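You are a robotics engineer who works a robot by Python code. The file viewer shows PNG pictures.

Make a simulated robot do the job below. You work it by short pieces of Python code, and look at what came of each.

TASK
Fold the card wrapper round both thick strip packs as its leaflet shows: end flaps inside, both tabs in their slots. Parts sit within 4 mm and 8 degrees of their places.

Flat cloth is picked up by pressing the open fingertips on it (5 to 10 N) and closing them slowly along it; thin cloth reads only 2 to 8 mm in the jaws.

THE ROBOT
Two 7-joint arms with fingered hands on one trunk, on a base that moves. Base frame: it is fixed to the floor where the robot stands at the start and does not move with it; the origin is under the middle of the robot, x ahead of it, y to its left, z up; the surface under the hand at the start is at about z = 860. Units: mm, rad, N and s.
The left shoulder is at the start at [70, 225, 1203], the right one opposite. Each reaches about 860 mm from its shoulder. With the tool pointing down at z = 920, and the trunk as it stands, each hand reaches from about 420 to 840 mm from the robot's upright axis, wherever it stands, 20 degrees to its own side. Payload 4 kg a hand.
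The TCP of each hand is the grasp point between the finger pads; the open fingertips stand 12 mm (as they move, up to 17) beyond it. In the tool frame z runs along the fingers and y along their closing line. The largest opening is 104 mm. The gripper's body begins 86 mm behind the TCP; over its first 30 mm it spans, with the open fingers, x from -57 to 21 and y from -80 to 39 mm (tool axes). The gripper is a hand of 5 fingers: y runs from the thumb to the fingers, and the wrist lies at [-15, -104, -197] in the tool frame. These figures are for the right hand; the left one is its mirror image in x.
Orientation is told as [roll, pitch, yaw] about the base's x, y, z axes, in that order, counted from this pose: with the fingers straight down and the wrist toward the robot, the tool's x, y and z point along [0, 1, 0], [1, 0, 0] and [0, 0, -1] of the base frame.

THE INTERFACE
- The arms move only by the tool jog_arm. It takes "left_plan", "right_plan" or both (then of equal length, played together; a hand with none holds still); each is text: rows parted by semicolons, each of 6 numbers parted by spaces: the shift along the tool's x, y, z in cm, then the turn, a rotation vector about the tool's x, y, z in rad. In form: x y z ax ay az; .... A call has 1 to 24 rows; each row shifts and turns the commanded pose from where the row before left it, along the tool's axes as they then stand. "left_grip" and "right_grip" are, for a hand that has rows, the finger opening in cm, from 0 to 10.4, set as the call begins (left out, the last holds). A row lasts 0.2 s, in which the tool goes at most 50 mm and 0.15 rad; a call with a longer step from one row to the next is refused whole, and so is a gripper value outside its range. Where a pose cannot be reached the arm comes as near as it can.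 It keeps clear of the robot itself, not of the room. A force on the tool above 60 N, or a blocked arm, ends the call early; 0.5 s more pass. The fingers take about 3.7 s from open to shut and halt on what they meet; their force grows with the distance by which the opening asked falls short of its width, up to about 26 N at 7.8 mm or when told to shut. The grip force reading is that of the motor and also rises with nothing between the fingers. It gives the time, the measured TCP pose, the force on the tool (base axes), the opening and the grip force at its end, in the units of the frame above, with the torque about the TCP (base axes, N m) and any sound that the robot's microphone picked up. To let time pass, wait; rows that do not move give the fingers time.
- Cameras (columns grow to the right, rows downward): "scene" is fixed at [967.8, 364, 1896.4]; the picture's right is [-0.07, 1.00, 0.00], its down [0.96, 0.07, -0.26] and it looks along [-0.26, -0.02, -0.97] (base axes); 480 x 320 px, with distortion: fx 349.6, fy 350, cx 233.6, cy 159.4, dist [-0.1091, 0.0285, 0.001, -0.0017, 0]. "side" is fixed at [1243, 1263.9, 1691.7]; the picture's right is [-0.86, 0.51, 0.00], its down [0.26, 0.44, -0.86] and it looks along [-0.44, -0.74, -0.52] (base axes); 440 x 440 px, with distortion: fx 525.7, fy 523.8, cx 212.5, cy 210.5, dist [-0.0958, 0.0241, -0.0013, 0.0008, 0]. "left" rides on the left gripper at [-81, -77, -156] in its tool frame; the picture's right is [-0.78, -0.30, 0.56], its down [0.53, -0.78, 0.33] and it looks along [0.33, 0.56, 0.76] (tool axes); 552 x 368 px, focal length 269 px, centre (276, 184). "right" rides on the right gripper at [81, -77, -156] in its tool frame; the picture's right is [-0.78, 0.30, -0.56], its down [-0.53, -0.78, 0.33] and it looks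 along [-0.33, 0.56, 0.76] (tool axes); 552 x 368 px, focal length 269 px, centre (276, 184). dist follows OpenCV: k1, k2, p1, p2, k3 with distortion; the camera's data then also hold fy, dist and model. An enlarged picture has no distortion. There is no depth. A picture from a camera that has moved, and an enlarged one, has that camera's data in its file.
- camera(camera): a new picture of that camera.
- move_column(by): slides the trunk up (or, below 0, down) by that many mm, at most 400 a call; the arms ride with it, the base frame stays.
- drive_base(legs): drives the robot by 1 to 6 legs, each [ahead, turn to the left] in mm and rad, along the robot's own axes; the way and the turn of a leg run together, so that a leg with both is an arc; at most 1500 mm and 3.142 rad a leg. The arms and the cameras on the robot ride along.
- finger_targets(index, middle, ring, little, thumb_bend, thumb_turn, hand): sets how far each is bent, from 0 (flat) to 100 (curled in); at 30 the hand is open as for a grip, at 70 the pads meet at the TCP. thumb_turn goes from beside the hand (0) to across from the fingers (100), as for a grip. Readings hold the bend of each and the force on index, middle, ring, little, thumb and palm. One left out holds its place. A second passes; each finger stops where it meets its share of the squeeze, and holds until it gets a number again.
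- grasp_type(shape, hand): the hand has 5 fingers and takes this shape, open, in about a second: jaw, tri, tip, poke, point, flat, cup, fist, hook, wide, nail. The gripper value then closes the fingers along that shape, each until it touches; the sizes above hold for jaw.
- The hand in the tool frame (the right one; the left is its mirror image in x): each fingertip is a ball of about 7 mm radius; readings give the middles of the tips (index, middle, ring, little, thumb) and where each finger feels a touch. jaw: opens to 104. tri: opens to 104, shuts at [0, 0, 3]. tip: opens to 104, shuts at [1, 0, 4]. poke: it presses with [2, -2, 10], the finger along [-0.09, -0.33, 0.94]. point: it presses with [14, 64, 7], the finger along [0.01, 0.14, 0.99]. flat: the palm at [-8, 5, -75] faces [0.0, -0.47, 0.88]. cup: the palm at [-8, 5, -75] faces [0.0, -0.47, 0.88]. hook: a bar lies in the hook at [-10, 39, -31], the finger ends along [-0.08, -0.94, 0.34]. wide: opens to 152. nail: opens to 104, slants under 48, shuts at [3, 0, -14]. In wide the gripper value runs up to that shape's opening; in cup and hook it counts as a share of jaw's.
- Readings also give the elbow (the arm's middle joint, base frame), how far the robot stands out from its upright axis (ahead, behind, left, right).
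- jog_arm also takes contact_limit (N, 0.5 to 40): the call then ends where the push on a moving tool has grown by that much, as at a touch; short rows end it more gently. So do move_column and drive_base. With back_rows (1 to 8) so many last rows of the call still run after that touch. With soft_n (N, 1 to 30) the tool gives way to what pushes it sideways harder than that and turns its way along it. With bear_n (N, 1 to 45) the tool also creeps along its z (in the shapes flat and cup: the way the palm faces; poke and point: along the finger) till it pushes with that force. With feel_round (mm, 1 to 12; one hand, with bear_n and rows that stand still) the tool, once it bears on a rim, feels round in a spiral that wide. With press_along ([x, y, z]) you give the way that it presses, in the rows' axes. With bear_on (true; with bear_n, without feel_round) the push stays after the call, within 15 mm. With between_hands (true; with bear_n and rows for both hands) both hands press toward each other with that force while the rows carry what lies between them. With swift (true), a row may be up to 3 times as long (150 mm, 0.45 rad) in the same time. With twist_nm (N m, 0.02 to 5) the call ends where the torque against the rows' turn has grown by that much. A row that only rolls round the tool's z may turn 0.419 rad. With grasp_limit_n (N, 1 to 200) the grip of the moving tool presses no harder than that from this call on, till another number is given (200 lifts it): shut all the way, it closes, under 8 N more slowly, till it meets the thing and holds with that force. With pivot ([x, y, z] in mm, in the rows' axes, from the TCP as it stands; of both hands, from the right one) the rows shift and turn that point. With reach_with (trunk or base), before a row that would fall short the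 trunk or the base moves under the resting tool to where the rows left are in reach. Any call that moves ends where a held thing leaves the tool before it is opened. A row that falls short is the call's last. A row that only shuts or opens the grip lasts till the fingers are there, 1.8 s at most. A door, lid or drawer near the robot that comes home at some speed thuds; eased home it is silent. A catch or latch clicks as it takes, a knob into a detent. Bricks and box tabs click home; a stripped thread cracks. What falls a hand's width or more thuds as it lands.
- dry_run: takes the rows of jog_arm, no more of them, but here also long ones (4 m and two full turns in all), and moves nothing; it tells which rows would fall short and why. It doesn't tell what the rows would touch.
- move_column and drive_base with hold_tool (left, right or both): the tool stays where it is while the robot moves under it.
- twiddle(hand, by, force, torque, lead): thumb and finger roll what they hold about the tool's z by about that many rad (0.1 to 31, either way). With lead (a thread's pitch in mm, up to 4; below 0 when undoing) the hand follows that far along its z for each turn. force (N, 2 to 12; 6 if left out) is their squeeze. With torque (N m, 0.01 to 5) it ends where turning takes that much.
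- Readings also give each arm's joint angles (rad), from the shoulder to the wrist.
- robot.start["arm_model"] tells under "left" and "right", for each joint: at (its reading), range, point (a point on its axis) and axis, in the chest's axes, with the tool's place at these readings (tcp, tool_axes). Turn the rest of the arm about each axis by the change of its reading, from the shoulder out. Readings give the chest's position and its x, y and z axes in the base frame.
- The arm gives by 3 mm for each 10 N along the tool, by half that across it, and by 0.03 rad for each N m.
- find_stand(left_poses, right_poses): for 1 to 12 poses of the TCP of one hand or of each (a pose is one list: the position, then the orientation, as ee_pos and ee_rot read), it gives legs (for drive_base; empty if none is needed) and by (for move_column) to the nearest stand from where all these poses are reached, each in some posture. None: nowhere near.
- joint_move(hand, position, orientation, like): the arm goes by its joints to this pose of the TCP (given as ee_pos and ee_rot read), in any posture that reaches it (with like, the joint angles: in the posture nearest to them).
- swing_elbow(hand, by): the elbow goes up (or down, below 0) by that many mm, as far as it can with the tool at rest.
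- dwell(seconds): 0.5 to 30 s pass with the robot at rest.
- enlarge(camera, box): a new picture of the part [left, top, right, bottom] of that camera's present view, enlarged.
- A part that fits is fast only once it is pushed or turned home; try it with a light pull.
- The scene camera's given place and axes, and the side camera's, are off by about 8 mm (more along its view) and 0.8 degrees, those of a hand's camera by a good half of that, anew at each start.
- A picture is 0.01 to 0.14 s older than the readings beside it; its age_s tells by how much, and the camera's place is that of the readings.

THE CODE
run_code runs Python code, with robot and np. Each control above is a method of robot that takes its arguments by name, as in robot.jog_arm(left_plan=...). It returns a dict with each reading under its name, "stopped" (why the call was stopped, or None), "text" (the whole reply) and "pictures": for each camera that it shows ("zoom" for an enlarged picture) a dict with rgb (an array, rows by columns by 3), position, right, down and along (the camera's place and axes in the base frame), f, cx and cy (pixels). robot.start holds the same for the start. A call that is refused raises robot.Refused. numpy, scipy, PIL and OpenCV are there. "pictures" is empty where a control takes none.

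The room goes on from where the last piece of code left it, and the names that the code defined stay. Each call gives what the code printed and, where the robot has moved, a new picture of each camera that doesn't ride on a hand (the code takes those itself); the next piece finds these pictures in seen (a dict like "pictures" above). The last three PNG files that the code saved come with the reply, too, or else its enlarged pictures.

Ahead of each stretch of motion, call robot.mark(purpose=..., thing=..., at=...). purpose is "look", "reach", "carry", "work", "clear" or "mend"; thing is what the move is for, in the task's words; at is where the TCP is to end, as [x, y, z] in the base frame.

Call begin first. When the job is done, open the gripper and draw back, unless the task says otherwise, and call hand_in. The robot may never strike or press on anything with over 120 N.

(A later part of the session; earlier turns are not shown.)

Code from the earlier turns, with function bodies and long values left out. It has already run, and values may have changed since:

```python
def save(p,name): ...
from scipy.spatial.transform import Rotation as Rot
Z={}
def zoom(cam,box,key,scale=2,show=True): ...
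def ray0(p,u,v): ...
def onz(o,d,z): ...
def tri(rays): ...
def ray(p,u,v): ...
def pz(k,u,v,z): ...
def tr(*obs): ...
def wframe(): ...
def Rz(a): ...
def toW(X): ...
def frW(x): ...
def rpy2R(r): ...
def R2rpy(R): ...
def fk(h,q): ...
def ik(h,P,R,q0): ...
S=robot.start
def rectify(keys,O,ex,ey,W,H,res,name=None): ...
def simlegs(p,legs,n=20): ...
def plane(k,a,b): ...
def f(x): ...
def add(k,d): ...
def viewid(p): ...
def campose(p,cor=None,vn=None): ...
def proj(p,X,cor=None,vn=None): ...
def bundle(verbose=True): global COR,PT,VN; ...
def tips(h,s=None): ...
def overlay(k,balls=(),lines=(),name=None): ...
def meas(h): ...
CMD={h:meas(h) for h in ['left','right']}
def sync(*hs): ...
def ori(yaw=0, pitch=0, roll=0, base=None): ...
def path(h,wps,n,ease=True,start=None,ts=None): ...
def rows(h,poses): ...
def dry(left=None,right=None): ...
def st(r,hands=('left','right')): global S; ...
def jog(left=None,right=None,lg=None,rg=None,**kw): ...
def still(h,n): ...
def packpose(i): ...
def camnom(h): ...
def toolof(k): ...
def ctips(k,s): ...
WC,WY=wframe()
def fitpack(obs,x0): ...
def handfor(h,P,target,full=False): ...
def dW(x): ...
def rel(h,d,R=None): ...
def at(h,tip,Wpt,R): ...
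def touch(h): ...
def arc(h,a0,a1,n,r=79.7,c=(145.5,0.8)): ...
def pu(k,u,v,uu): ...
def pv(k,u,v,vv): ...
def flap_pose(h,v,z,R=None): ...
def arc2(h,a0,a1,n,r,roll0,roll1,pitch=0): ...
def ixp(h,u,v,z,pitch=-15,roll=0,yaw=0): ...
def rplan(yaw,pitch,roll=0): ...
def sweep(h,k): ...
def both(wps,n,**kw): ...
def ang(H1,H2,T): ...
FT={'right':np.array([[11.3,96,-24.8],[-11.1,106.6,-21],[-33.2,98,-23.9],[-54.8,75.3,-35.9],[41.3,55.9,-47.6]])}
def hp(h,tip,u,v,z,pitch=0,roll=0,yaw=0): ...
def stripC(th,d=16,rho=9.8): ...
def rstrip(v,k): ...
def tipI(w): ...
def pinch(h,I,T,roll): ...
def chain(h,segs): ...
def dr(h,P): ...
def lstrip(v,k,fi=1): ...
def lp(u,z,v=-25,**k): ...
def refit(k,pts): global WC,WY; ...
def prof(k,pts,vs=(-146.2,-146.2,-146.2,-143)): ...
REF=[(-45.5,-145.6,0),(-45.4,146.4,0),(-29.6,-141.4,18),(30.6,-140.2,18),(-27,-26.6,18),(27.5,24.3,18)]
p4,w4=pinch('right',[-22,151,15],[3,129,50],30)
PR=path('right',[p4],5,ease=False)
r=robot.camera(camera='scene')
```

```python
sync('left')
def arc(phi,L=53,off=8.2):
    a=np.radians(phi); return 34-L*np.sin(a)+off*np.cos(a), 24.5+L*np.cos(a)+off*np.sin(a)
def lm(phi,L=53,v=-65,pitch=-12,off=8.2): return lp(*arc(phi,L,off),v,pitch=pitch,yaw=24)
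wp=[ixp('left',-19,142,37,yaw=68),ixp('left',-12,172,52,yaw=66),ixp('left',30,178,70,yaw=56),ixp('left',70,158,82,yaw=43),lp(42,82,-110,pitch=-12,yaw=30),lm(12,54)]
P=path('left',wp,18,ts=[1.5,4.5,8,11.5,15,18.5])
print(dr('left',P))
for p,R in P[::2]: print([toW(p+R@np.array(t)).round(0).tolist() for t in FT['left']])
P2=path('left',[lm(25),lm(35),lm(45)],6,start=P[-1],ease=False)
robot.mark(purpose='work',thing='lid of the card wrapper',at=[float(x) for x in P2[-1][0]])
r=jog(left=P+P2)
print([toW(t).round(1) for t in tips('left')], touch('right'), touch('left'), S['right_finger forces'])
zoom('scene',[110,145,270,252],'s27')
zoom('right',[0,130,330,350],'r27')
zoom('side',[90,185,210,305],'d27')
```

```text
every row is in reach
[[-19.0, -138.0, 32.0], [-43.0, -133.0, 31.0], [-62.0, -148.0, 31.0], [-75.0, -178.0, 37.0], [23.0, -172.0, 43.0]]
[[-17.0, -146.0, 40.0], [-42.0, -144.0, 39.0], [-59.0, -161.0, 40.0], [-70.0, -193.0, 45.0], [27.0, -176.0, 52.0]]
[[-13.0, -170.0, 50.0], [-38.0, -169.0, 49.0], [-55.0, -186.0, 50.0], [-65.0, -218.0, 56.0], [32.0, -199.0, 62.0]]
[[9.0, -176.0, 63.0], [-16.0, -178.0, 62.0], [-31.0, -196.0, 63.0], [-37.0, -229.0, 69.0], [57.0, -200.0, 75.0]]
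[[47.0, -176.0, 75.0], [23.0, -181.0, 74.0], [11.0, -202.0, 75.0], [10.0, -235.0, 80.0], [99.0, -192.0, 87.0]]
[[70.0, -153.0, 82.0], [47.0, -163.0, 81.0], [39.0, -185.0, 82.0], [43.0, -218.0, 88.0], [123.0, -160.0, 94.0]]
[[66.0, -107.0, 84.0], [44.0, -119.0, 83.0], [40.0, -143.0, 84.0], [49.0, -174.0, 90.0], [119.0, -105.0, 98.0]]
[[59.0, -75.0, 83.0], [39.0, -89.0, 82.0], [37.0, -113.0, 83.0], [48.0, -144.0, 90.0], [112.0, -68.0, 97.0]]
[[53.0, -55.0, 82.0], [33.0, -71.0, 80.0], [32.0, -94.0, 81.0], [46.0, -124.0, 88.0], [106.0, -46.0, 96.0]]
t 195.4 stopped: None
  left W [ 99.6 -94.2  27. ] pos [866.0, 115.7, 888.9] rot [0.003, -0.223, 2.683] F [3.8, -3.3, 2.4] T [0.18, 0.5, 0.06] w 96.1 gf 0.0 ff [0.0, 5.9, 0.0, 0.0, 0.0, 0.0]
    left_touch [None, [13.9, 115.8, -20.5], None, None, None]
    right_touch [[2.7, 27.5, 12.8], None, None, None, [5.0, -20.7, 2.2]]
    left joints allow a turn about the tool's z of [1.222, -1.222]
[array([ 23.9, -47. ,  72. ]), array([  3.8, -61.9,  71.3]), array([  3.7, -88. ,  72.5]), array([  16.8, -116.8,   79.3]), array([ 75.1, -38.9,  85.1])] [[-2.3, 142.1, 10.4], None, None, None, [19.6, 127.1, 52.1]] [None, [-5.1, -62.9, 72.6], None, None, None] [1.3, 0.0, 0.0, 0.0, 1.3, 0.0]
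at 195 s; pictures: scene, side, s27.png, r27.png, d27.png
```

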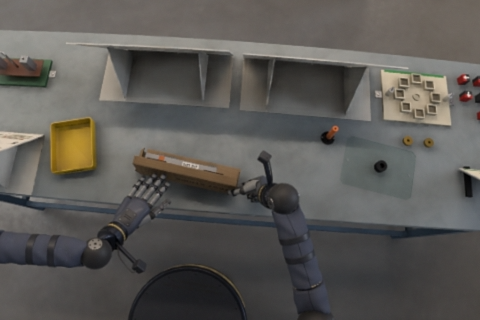

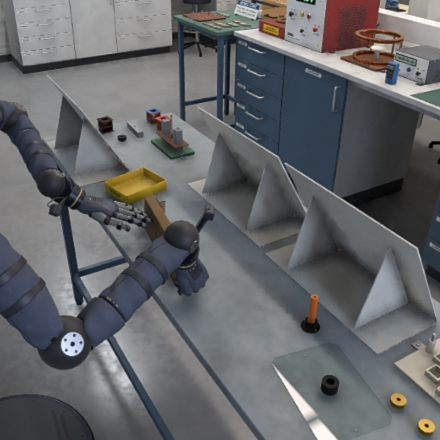

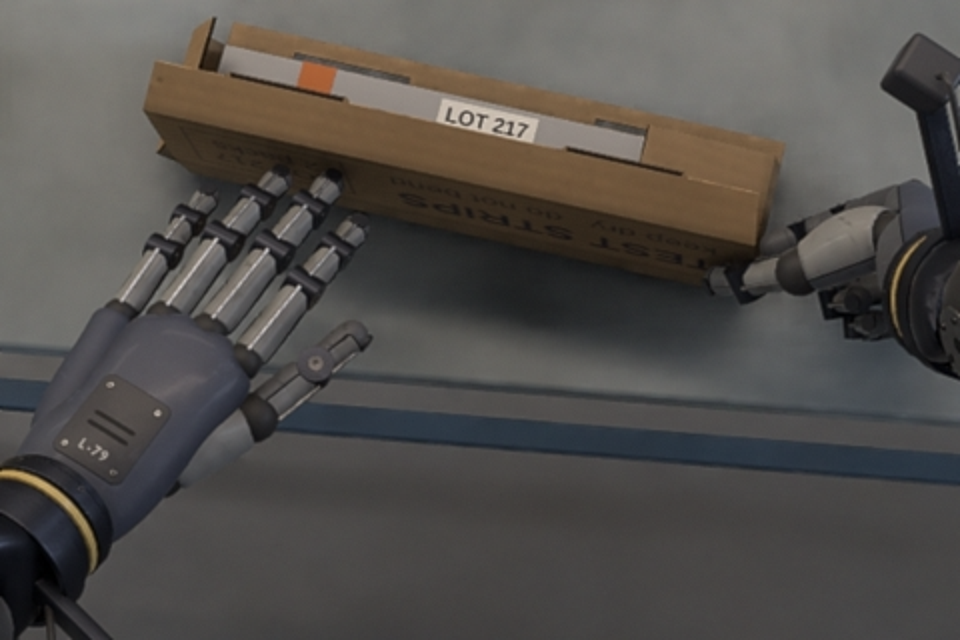

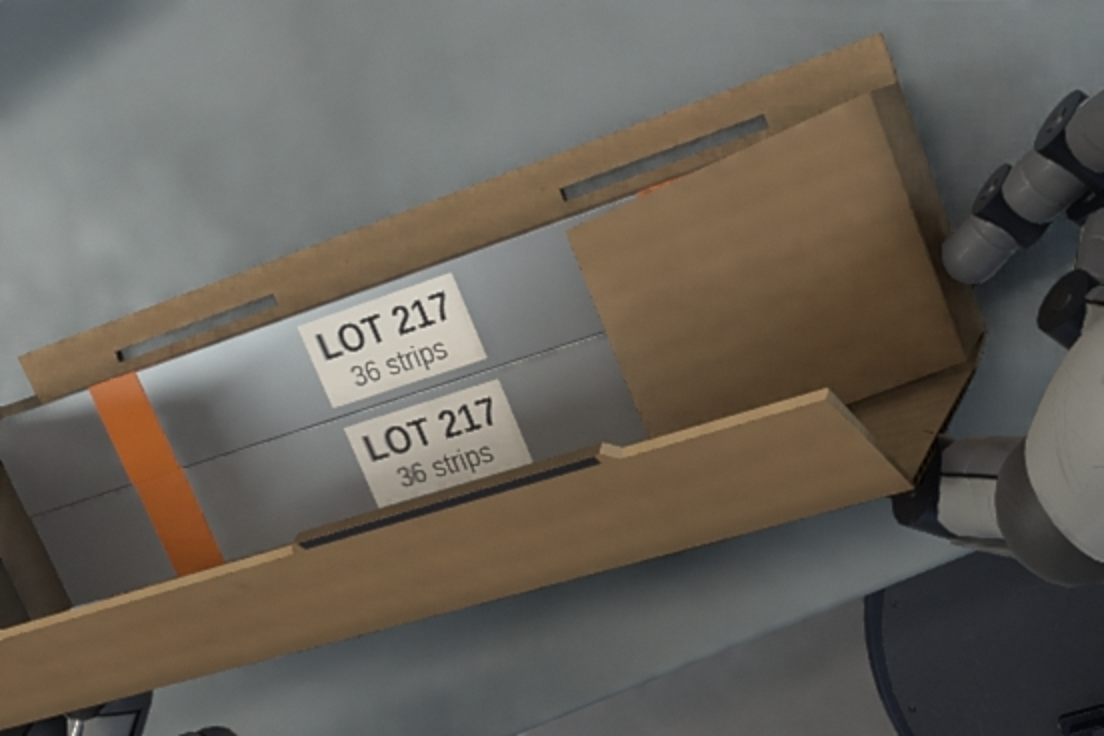

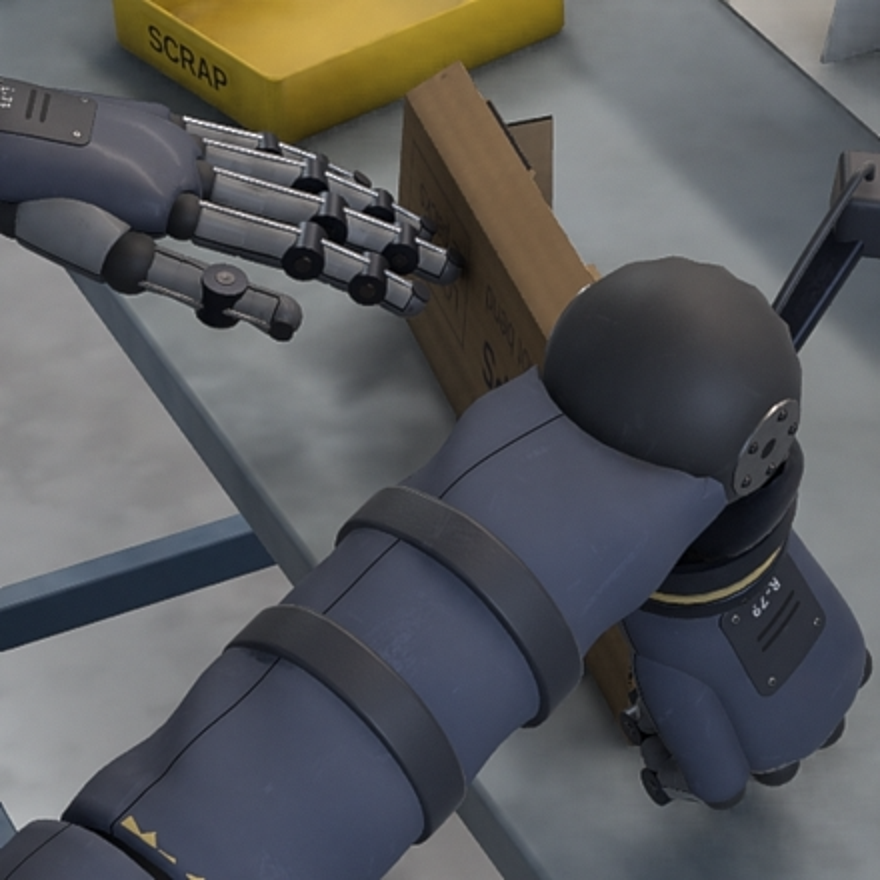

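```python
refit('s27',[((233,23),(-45.5,-146.2,0)),((784,143),(-45.5,146.2,0))])
print(WC,np.degrees(WY))
print('corners',toW(pz('r27',881,33,861.9)),toW(pz('r27',18,356,861.9)))
print('slots',[toW(pz('r27',*p,861.9)) for p in [(764,114),(559,189),(274,294),(116,352)]])
print('labels',[toW(pz('r27',*p,879.9)) for p in [(452,273),(297,326),(487,358),(333,408),(498,380),(344,429)]])
print('scene pack',toW(pz('s27',226,44,879.9)),toW(pz('s27',442,98,879.9)),toW(pz('s27',538,119,879.9)))
print('lid',pv('s27',143,110,-146),pv('s27',156,61,-146),pv('d27',405,98,-146),pv('d27',460,62,-146))
print([toW(t).round(1) for t in tips('right')], touch('right'), touch('left'),toW(tips('left')[1]))
print(S['right_fingertips'],S['right_grip_width'],{k:S[k] for k in S if 'right' in k and ('bend' in k or 'joint' in k)})
for roll in (30,40,50):
  for I,T in [([-20,134,30],[44,134,72]),([-20,136,30],[44,130,72])]:
    p,w=pinch('right',I,T,roll); print(roll,I,T,round(w),dr('right',path('right',[p],10)))
```

```text
frame shift [-27.4  -1.6   0. ] turn -6.56 res [-0.  -0.1  0.   0.1]
[742.9 213.4 861.9] -8.887580245315897
corners [-45.8 146.4   0. ] [ -46.4 -146.4    0. ]
slots [array([-37.1, 110.5,   0. ]), array([-37.1,  48.5,   0. ]), array([-37.1, -49.5,   0. ]), array([ -37.1, -110.9,    0. ])]
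labels [array([-25.9,  22.6,  18. ]), array([-26.4, -27.6,  18. ]), array([-2. , 22.5, 18. ]), array([ -2.2, -27.6,  18. ]), array([ 4.4, 22.9, 18. ]), array([  4.2, -27.1,  18. ])]
scene pack [ -29.8 -140.8   18. ] [-26.3 -26.6  18. ] [-26.3  23.3  18. ]
lid [  26.3 -146.    92.6] [   2.8 -146.    95.4] [  26.8 -146.    92.7] [   4. -146.  104.]
[array([  9.8, 153.1,  16.5]), array([ 21.8, 184.7,  64.9]), array([ 35.9, 198.4,  66.8]), array([ 44.4, 208.4,  66.9]), array([ 39.4, 132.4,  53.4])] [[8.5, 145.6, 10.4], None, None, None, [32.0, 133.2, 52.1]] [None, [29.1, -58.3, 72.6], None, None, None] [ 37.9 -56.4  71.3]
[[0.1, 25.4, 3.6], [-7.8, -3.3, -47.4], [-25.1, -7.2, -56.1], [-36.8, -8.1, -62.0], [0.0, -26.2, 3.6]] 34.9 {'right_bend': [56.0, 93.0, 95.0, 96.0, 56.0, 100.0], 'right_joint angles': [0.438, 0.476, -0.456, 1.651, -2.286, 1.484, -1.621]}
30 [-20, 134, 30] [44, 134, 72] 62 every row is in reach
30 [-20, 136, 30] [44, 130, 72] 62 every row is in reach
40 [-20, 134, 30] [44, 134, 72] 62 every row is in reach
40 [-20, 136, 30] [44, 130, 72] 62 every row is in reach
50 [-20, 134, 30] [44, 134, 72] 62 every row is in reach
50 [-20, 136, 30] [44, 130, 72] 62 every row is in reach
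at 195 s; pictures: scene, side
```

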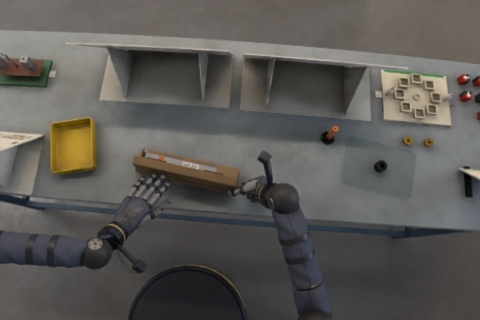

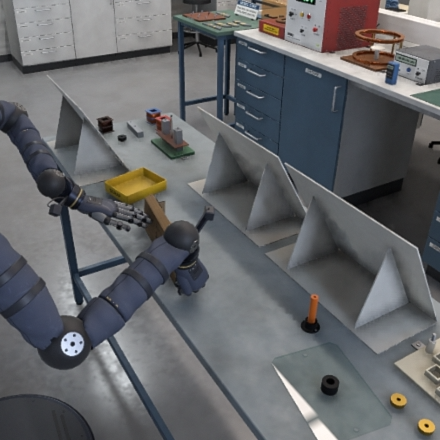

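```python
sync()
A,_=pinch('right',[-14,155,30],[46,133,70],36)
B,_=pinch('right',[-19,146,37],[45,133,77],40)
C,_=pinch('right',[-20,135,35],[45,132,76],40)
D,wD=pinch('right',[-20,134,27],[43,132,71],40)
PR=path('right',[A,B,C,D],12,ts=[5,7.5,10,12])
print(wD,dr('right',PR))
PL=path('left',[rel('left',[4,0,0])],3); PL+= [PL[-1]]*9
robot.mark(purpose='mend',thing='right end flap and lid of the card wrapper',at=[float(x) for x in D[0]])
r=jog(left=PL,right=PR,rg=wD,grasp_limit_n=200)
print([toW(t).round(1) for t in tips('right')], touch('right'), touch('left'))
zoom('scene',[110,135,270,242],'s28')
zoom('right',[0,60,390,320],'r28')
zoom('side',[90,185,210,305],'d28')
```

```text
62.27002016391044 every row is in reach
t 199.0 stopped: None
  left W [139.8 -76.1  23.6] pos [869.3, 116.6, 885.5] rot [0.001, -0.206, 2.68] F [0.4, -0.2, 0.2] T [-0.03, -0.01, 0.02] w 96.1 gf 0.1 ff [0.0, 0.1, 0.1, 0.1, 0.0, 0.1]
  right W [ 11.3 136.3  50.3] pos [775.1, 346.3, 912.2] rot [0.699, 0.608, 2.952] F [5.2, 0.2, 3.3] T [0.04, 0.11, -0.01] w 43.9 gf 2.6 ff [0.8, 0.1, 0.0, 0.1, 5.7, 0.1]
    right_touch [[-4.3, 24.6, 9.9], None, None, None, [3.7, -33.3, -22.1]]
    left joints allow a turn about the tool's z of [1.222, -1.222]
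    right joints allow a turn about the tool's z of [1.745, -0.524]
[array([ -6.3, 135.2,  36.1]), array([ -4.7, 176.3,  80.8]), array([  2.1, 194.2,  78.7]), array([  4.7, 207. ,  77.4]), array([ 37.1, 134.6,  66. ])] [[-3.1, 133.7, 27.8], None, None, None, [28.0, 147.1, 85.2]] []
at 200 s; pictures: scene, side, s28.png, r28.png, d28.png
```

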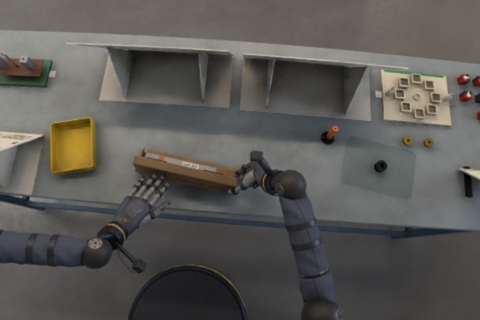

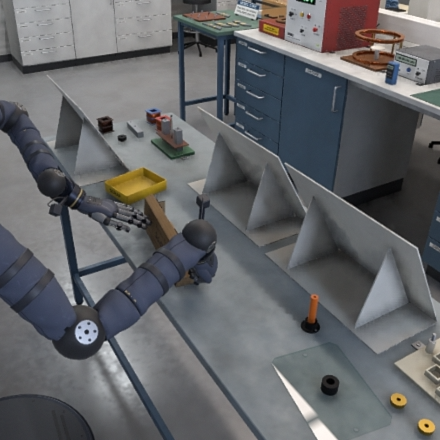

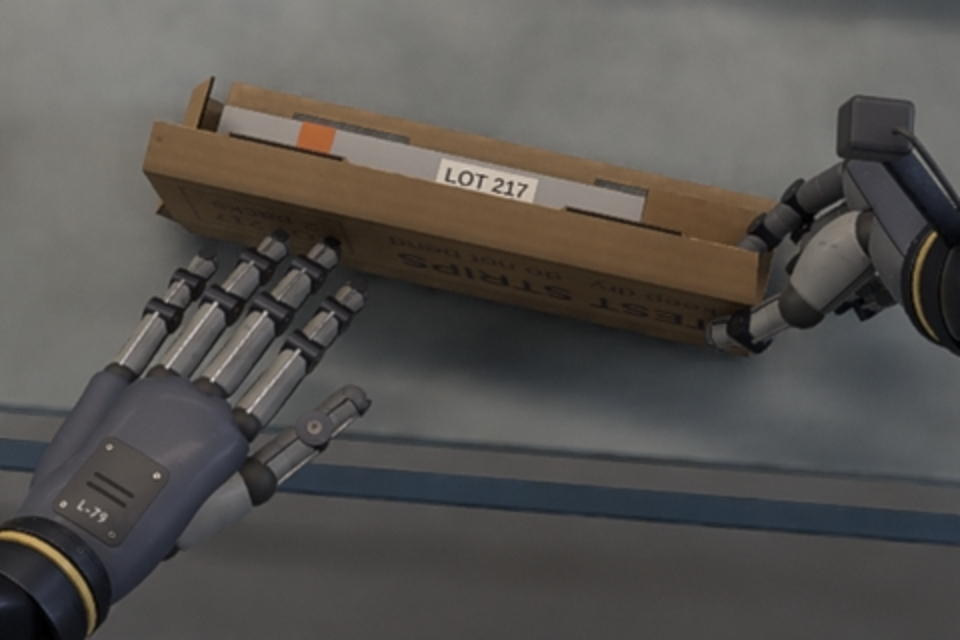

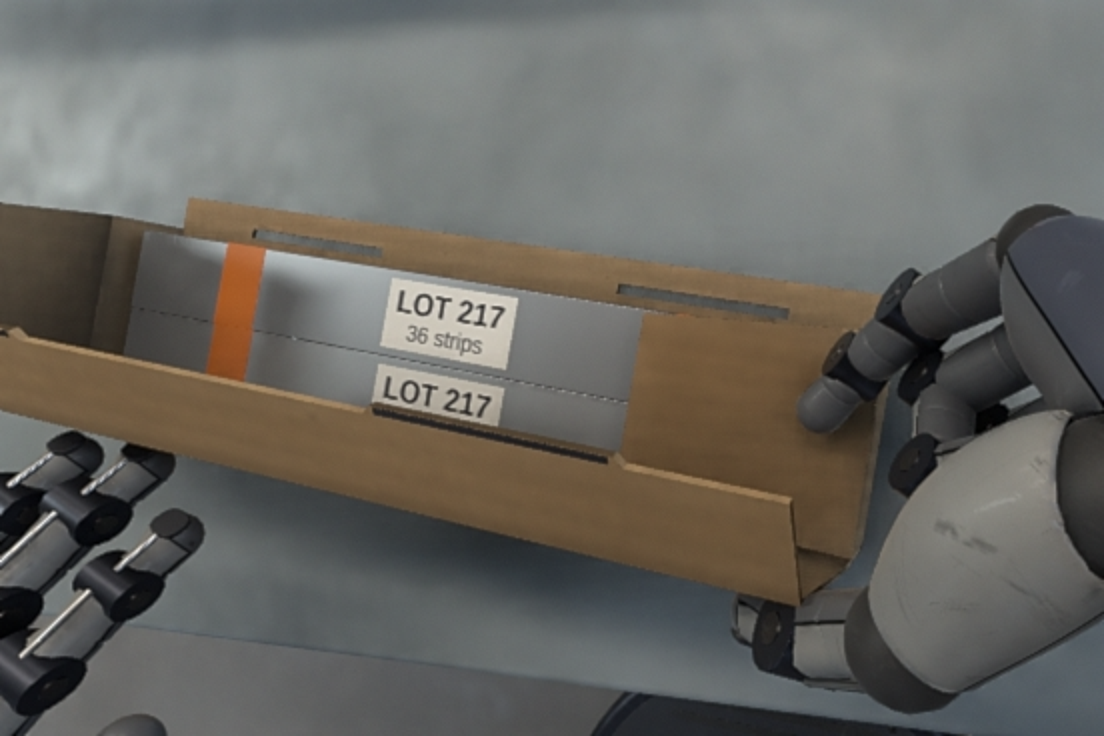

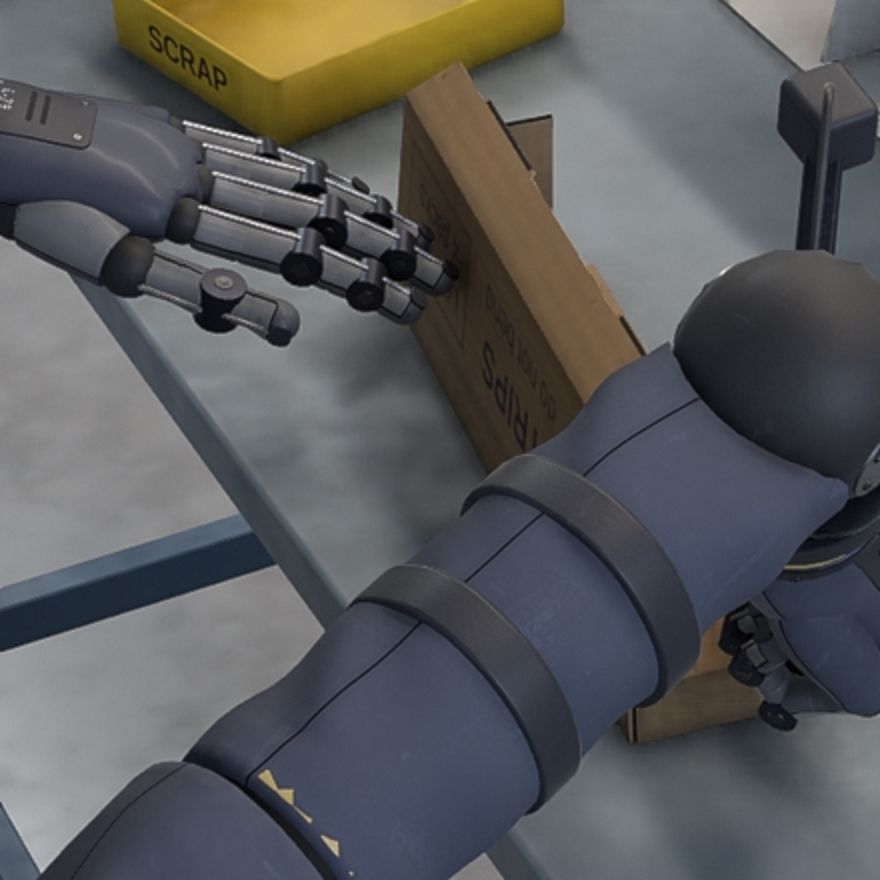

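```python
print(S['right_bend'],S['right_fingertips'])
r=robot.finger_targets(hand='right',index=46,thumb_bend=44); st(r,['right'])
print(S['right_bend'],S['right_fingertips'])
print([toW(t).round(1) for t in tips('right')], touch('right'), touch('left'),S['left_finger forces'])
zoom('scene',[110,135,270,242],'s29')
zoom('right',[0,60,390,320],'r29')
```

```text
[58.0, 96.0, 98.0, 99.0, 52.0, 100.0] [[0.2, 22.5, 2.4], [-7.8, -3.2, -52.1], [-25.0, -7.1, -59.8], [-36.3, -8.1, -66.3], [-0.6, -30.2, 1.9]]
t 201.0 stopped: None
  right W [  9.7 135.2  53.1] pos [773.4, 345.5, 915.0] rot [0.705, 0.603, 2.955] F [3.1, 0.2, 8.5] T [-0.06, 0.1, 0.01] w 62.2 gf 4.7 ff [8.3, 0.0, 0.1, 0.0, 0.6, 0.0]
    left_mean force [0.33, -0.21, -0.01]
    right_mean force [3.05, -0.47, 5.69]
    right_touch [[-4.1, 38.3, 9.4], None, None, None, [5.1, -40.5, -25.6]]
[48.0, 94.0, 96.0, 97.0, 45.0, 100.0] [[-0.2, 36.1, 3.0], [-8.2, -3.2, -49.2], [-24.5, -5.6, -57.5], [-36.6, -8.3, -64.2], [-0.7, -41.4, 2.6]]
[array([-18.7, 134.3,  30.6]), array([ -4.7, 173.8,  81.4]), array([  0.3, 191.5,  79.3]), array([  4.5, 204.9,  78.6]), array([ 45.1, 132.9,  74.6])] [[-16.4, 133.1, 23.3], None, None, None, [30.5, 147.3, 94.9]] [] [0.1, 0.0, 0.0, 0.1, 0.0, 0.0]
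at 201 s; pictures: scene, side, s29.png, r29.png
```

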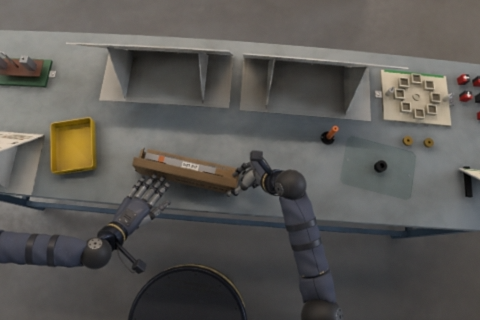

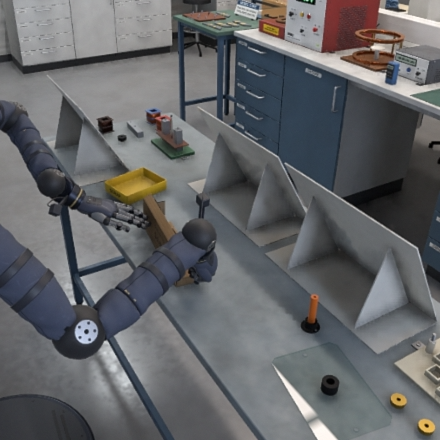

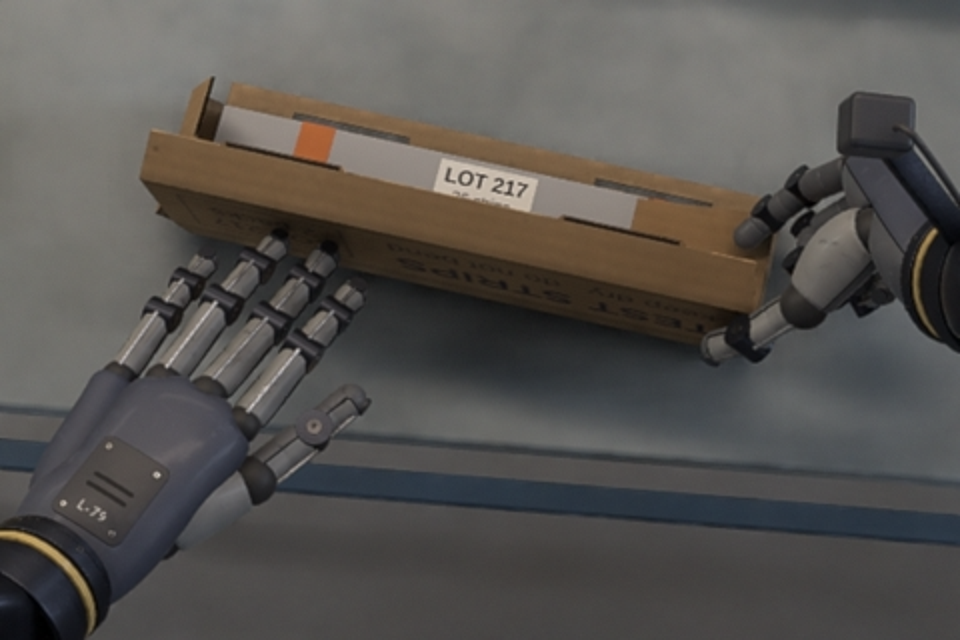

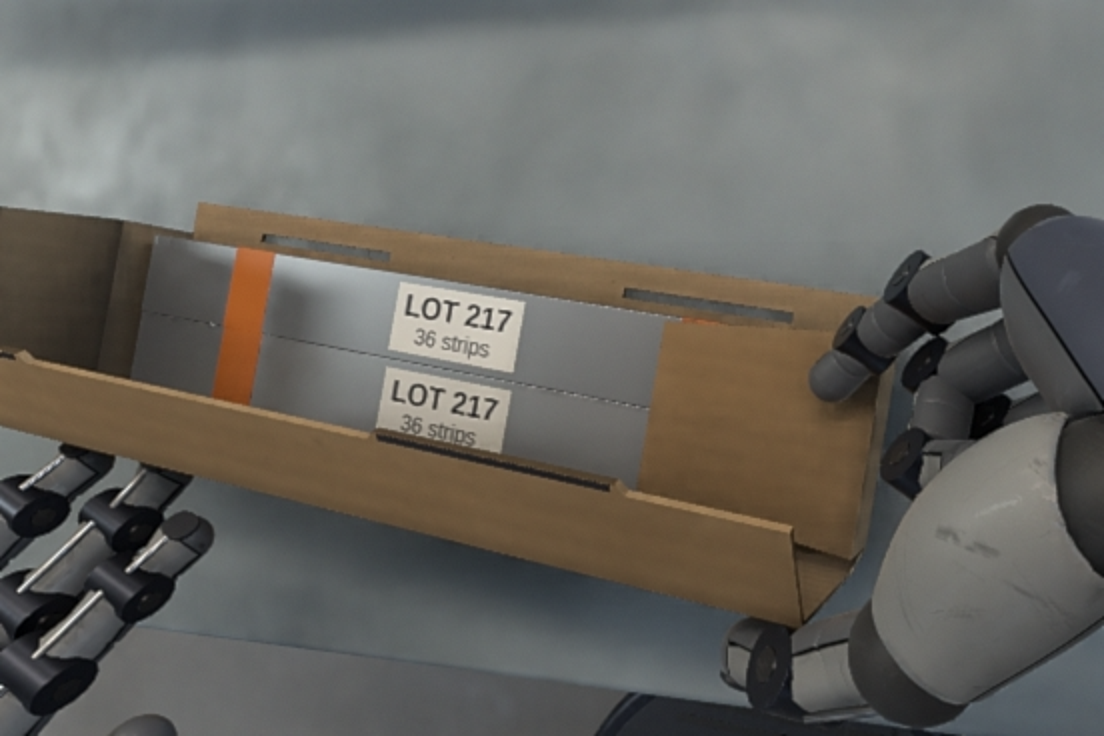

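```python
sync('left')
wp=[ixp('left',74,112,66,yaw=38),ixp('left',58,178,54,yaw=56),ixp('left',12,185,42,yaw=68),ixp('left',-19,169,38,yaw=72),ixp('left',-19,137,37,yaw=72),ixp('left',-19,132,26,yaw=72)]
P=path('left',wp,21,ts=[5,9.5,12.5,15.5,19.5,22])
print(dr('left',P))
for p,R in P[::2]: print([toW(p+R@np.array(t)).round(0).tolist() for t in FT['left']])
robot.mark(purpose='mend',thing='left end flap of the card wrapper',at=[float(x) for x in wp[-1][0]])
r=jog(left=P)
print([toW(t).round(1) for t in tips('left')], touch('right'), touch('left'), S['right_finger forces'],S['right_bend'])
zoom('scene',[110,135,270,242],'s30')
zoom('left',[150,0,420,180],'l30')
zoom('right',[0,60,390,320],'r30')
```

```text
every row is in reach
[[61.0, -47.0, 68.0], [43.0, -64.0, 66.0], [44.0, -88.0, 67.0], [60.0, -117.0, 74.0], [113.0, -33.0, 82.0]]
[[67.0, -68.0, 68.0], [47.0, -84.0, 66.0], [46.0, -108.0, 67.0], [59.0, -138.0, 74.0], [120.0, -61.0, 81.0]]
[[72.0, -97.0, 67.0], [50.0, -109.0, 66.0], [46.0, -133.0, 66.0], [54.0, -165.0, 72.0], [126.0, -97.0, 79.0]]
[[74.0, -135.0, 63.0], [51.0, -143.0, 62.0], [42.0, -166.0, 63.0], [45.0, -199.0, 69.0], [127.0, -144.0, 75.0]]
[[63.0, -175.0, 56.0], [38.0, -180.0, 55.0], [25.0, -200.0, 55.0], [23.0, -233.0, 61.0], [113.0, -194.0, 67.0]]
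[[23.0, -184.0, 45.0], [-2.0, -183.0, 44.0], [-19.0, -201.0, 44.0], [-27.0, -233.0, 50.0], [69.0, -211.0, 56.0]]
[[-13.0, -178.0, 39.0], [-38.0, -175.0, 38.0], [-56.0, -191.0, 39.0], [-68.0, -221.0, 44.0], [30.0, -210.0, 51.0]]
[[-20.0, -157.0, 38.0], [-44.0, -153.0, 37.0], [-63.0, -168.0, 37.0], [-75.0, -199.0, 43.0], [23.0, -190.0, 49.0]]
[[-19.0, -139.0, 37.0], [-44.0, -135.0, 36.0], [-62.0, -151.0, 37.0], [-75.0, -181.0, 43.0], [23.0, -172.0, 49.0]]
[[-19.0, -133.0, 33.0], [-44.0, -130.0, 32.0], [-62.0, -145.0, 33.0], [-75.0, -176.0, 38.0], [23.0, -167.0, 45.0]]
[[-19.0, -132.0, 26.0], [-44.0, -128.0, 25.0], [-62.0, -144.0, 26.0], [-75.0, -174.0, 31.0], [23.0, -165.0, 38.0]]
t 205.8 stopped: None
  left W [  -4.  -219.2  -19.4] pos [705.1, -2.5, 842.5] rot [-0.002, -0.265, 1.735] F [0.3, 0.8, 2.0] T [0.17, 0.0, 0.03] w 0.5 gf 0.1 ff [1.1, 0.4, 0.0, 0.0, 0.0, 0.1]
    left_touch [[-11.5, 96.0, -19.9], [6.3, 87.0, -20.5], None, None, None]
    right_touch [[-7.0, 38.8, 10.1], None, None, None, [-8.7, -32.0, -9.1]]
    left joints allow a turn about the tool's z of [0.873, -4.189]
[array([ -20.5, -133.2,   31.3]), array([ -44.5, -132.2,   22.4]), array([ -62.8, -146.4,   29.2]), array([ -75.9, -175.2,   35.4]), array([  21.1, -166.3,   40.8])] [[-16.8, 133.8, 21.8], None, None, None, [34.4, 146.1, 72.9]] [[-20.6, -132.6, 25.0], [-34.7, -146.5, 23.2], None, None, None] [8.5, 0.0, 0.1, 0.0, 0.7, 0.0] [47.0, 94.0, 96.0, 97.0, 47.0, 100.0]
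at 206 s; pictures: scene, side, s30.png, l30.png, r30.png
```

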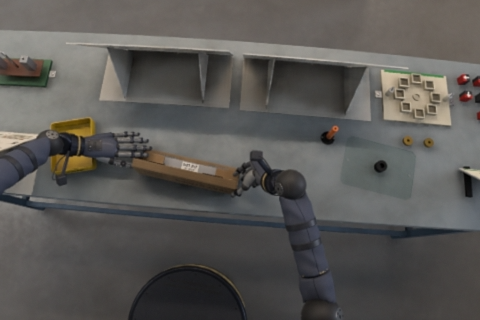

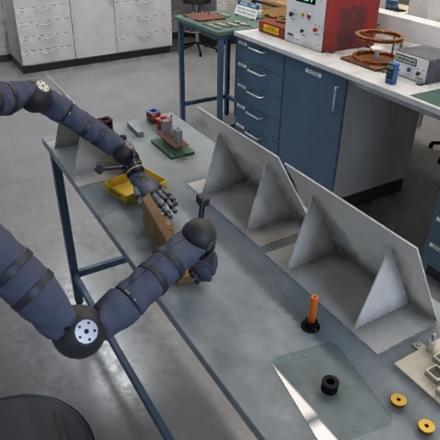

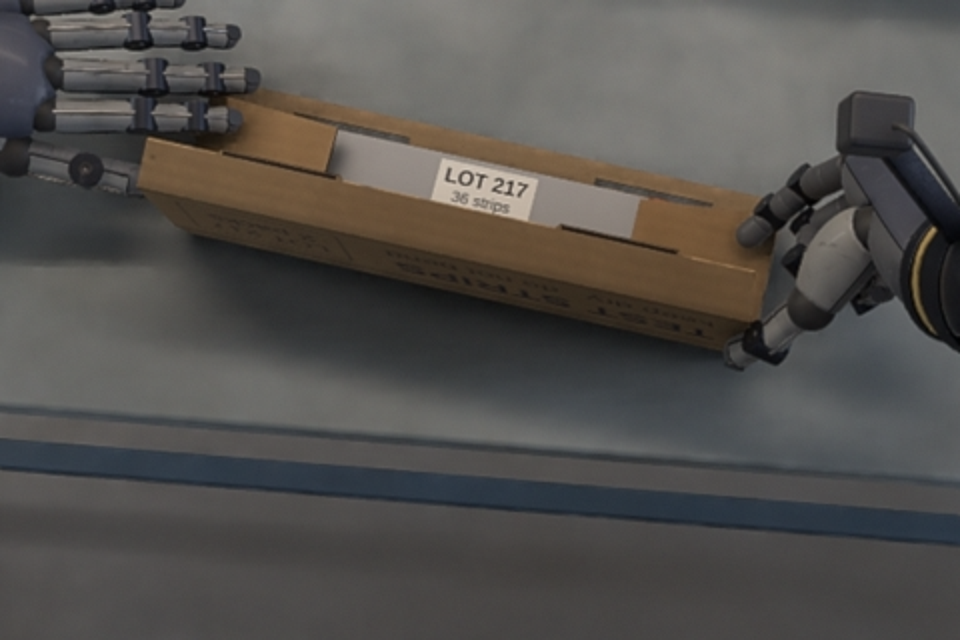

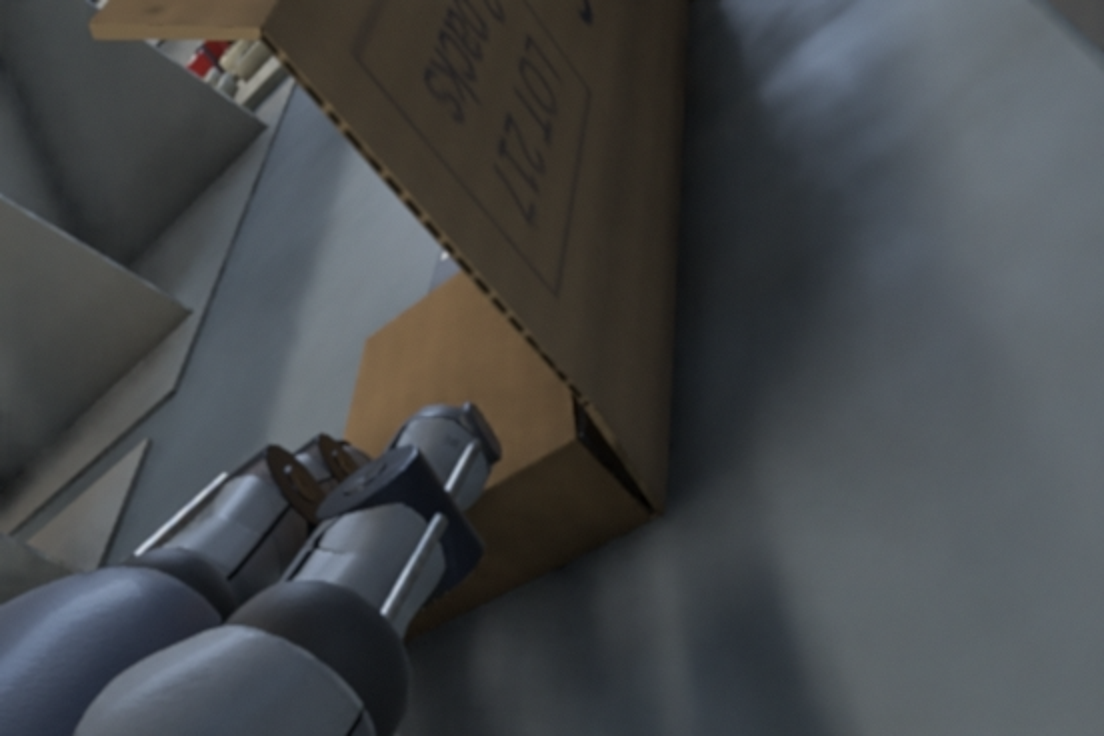

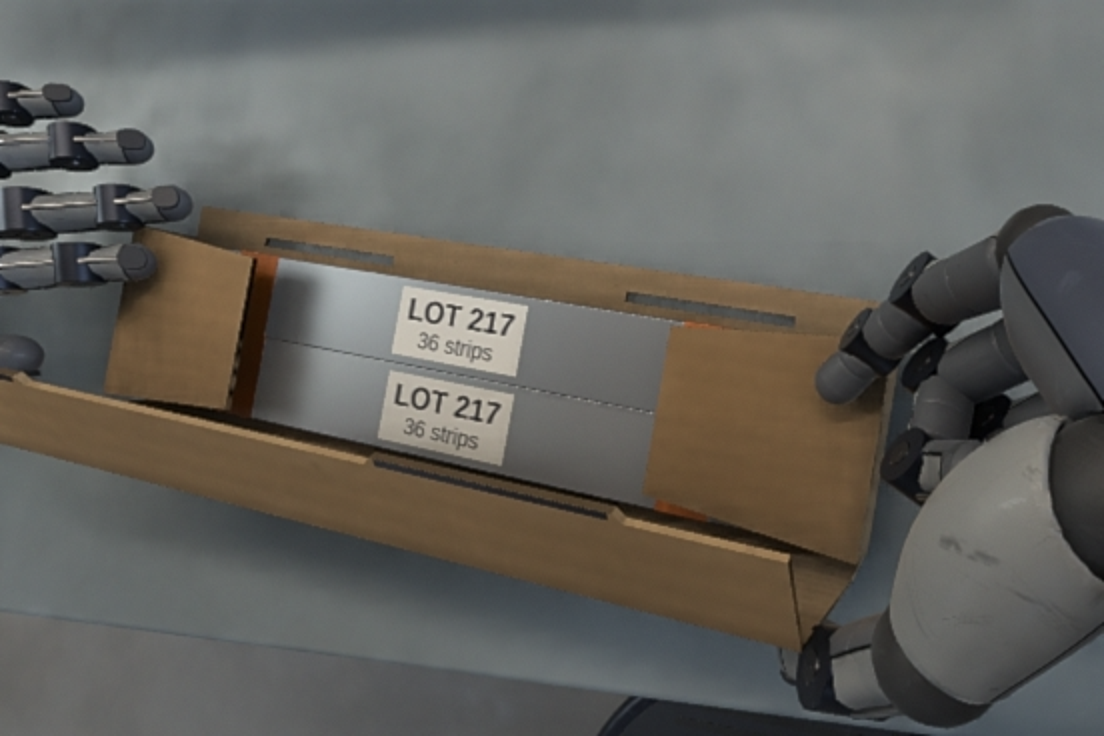

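```python
print(S['right_bend'],S['right_fingertips'],S['right_wrist_force'])
print([toW(t).round(1) for t in tips('right')])
for px in [(660,512),(590,405),(265,38),(92,38)]: print(pv('l30',*px,-146))
print('flap tip',tr(('r30',252,257),('s30',337,127),('l30',367,339)), toW(tr(('r30',252,257),('s30',337,127),('l30',367,339))[0]))
print('hinge2',toW(pz('r30',134,229,861.9+22)))
zoom('right',[230,220,380,320],'r31')
zoom('scene',[215,170,263,202],'s31')
```

```text
[47.0, 94.0, 96.0, 97.0, 47.0, 100.0] [[-1.2, 35.2, 3.4], [-8.2, -3.2, -49.2], [-24.5, -5.6, -57.5], [-36.6, -8.3, -64.2], [-15.3, -35.1, 0.6]] [1.1, -1.6, 8.0]
[array([-18.9, 133.8,  31.2]), array([ -6.1, 172.8,  82.2]), array([ -1.2, 190.5,  80. ]), array([  3. , 203.9,  79.3]), array([ 43.5, 144.5,  65. ])]
[  35.  -146.    -0.9]
[  37.6 -146.    24.7]
[  34.8 -146.    94. ]
[  15.7 -146.   107.9]
flap tip (array([704.1, 140. , 893.2]), [np.float64(0.4049983346317448), np.float64(0.5759999360885231), np.float64(0.2775883121570055)]) [-27.  -78.6  31.3]
hinge2 [ -30.6 -147.    22. ]
at 206 s; pictures: r31.png, s31.png
```

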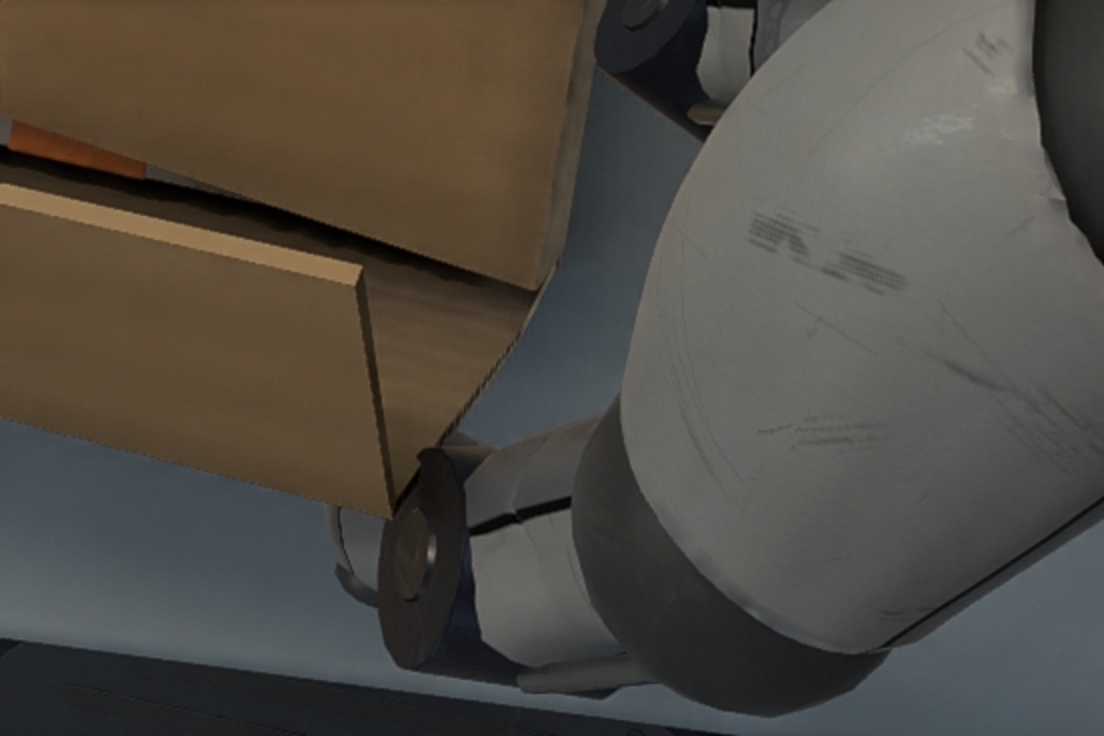

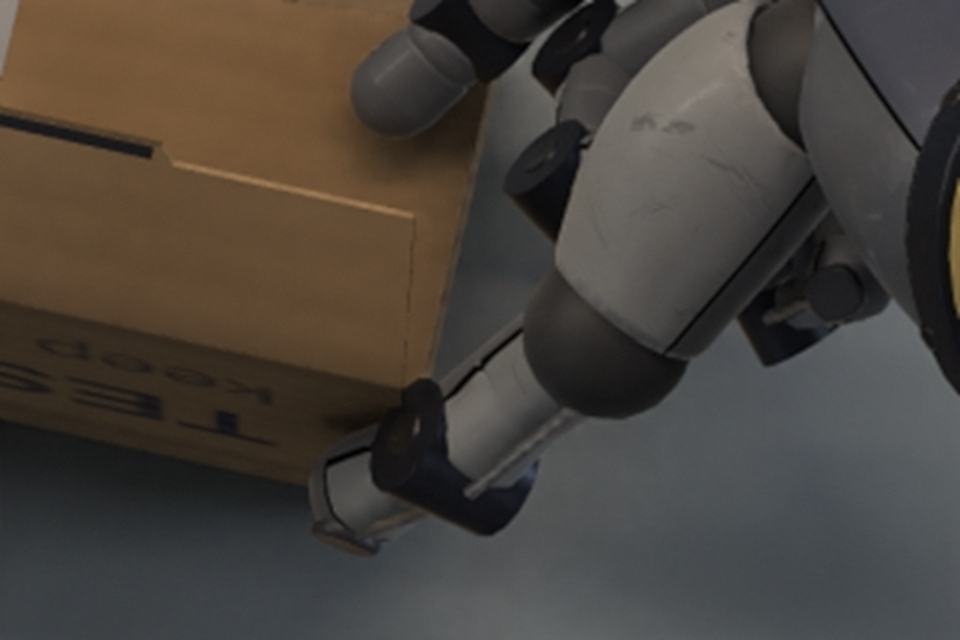

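```python
def turn_about(h,tip,rv,d=(0,0,0)):
    p,R=CMD[h]; c=p+R@np.array(tip); Q=Rot.from_rotvec(rv).as_matrix() if np.ndim(rv)==1 else rv
    return (c+Q@(p-c)+dW(d),Q@R)
Q=Rot.from_rotvec([0,0,np.radians(-15)]).as_matrix()@Rot.from_rotvec(dW([0,-np.radians(8),0])).as_matrix()
E=turn_about('right',S['right_fingertips'][0],Q,[0,0,0.5])
print([toW(E[0]+E[1]@np.array(t)).round(1) for t in S['right_fingertips']])
PR=path('right',[E],4); print(dr('right',PR))
PL=path('left',[rel('left',[0,1,-3])],4)
robot.mark(purpose='work',thing='lid of the card wrapper, over the end flaps',at=[float(x) for x in E[0]])
r=jog(left=PL,right=PR)
print(S['right_bend'],S['right_fingertips'])
print([toW(t).round(1) for t in tips('right')], touch('right'), touch('left'))
zoom('scene',[110,135,270,242],'s32')
zoom('left',[150,0,420,180],'l32')
zoom('right',[0,60,390,320],'r32')
```

```text
[array([-16.8, 134.8,  28.7]), array([ -2. , 170.9,  81.2]), array([  7.5, 186.7,  79.9]), array([ 15.1, 198.6,  79.8]), array([ 40.5, 130.4,  71.5])]
every row is in reach
t 207.1 stopped: None
  left W [  -3.  -219.3  -23.3] pos [706.1, -2.8, 838.6] rot [-0.003, -0.267, 1.739] F [-1.9, 0.5, 2.1] T [0.15, -0.07, 0.06] w 96.1 gf 0.0 ff [1.5, 1.2, 0.1, 0.1, 0.1, 0.1]
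  right W [  4.6 130.1  57.8] pos [767.6, 341.2, 919.7] rot [0.702, 0.737, 2.696] F [1.7, 0.8, 8.4] T [0.07, 0.2, -0.02] w 58.5 gf 4.2 ff [8.0, 0.1, 0.1, 0.1, 1.1, 0.0]
    left_touch [[-11.2, 96.2, -20.8], [5.8, 88.1, -24.5], None, None, None]
    right_touch [[-7.0, 38.2, 10.4], None, None, None, [-4.5, -36.2, -26.6]]
    left joints allow a turn about the tool's z of [0.873, -4.189]
    right joints allow a turn about the tool's z of [1.745, -0.873]
[47.0, 94.0, 96.0, 97.0, 47.0, 100.0] [[-2.1, 37.1, 2.2], [-8.2, -3.2, -49.2], [-24.5, -5.6, -57.5], [-36.6, -8.3, -64.2], [-15.3, -35.1, 0.6]]
[array([-19.7, 137.5,  30.6]), array([ -3. , 172. ,  83.9]), array([  6.5, 187.8,  82.4]), array([ 14.1, 199.7,  82.2]), array([ 39.4, 131.4,  73.7])] [[-14.8, 134.4, 22.9], None, None, None, [25.0, 145.5, 95.0]] [[-20.1, -133.0, 22.2], [-33.5, -146.7, 23.6], None, None, None]
at 207 s; pictures: scene, side, s32.png, l32.png, r32.png
```

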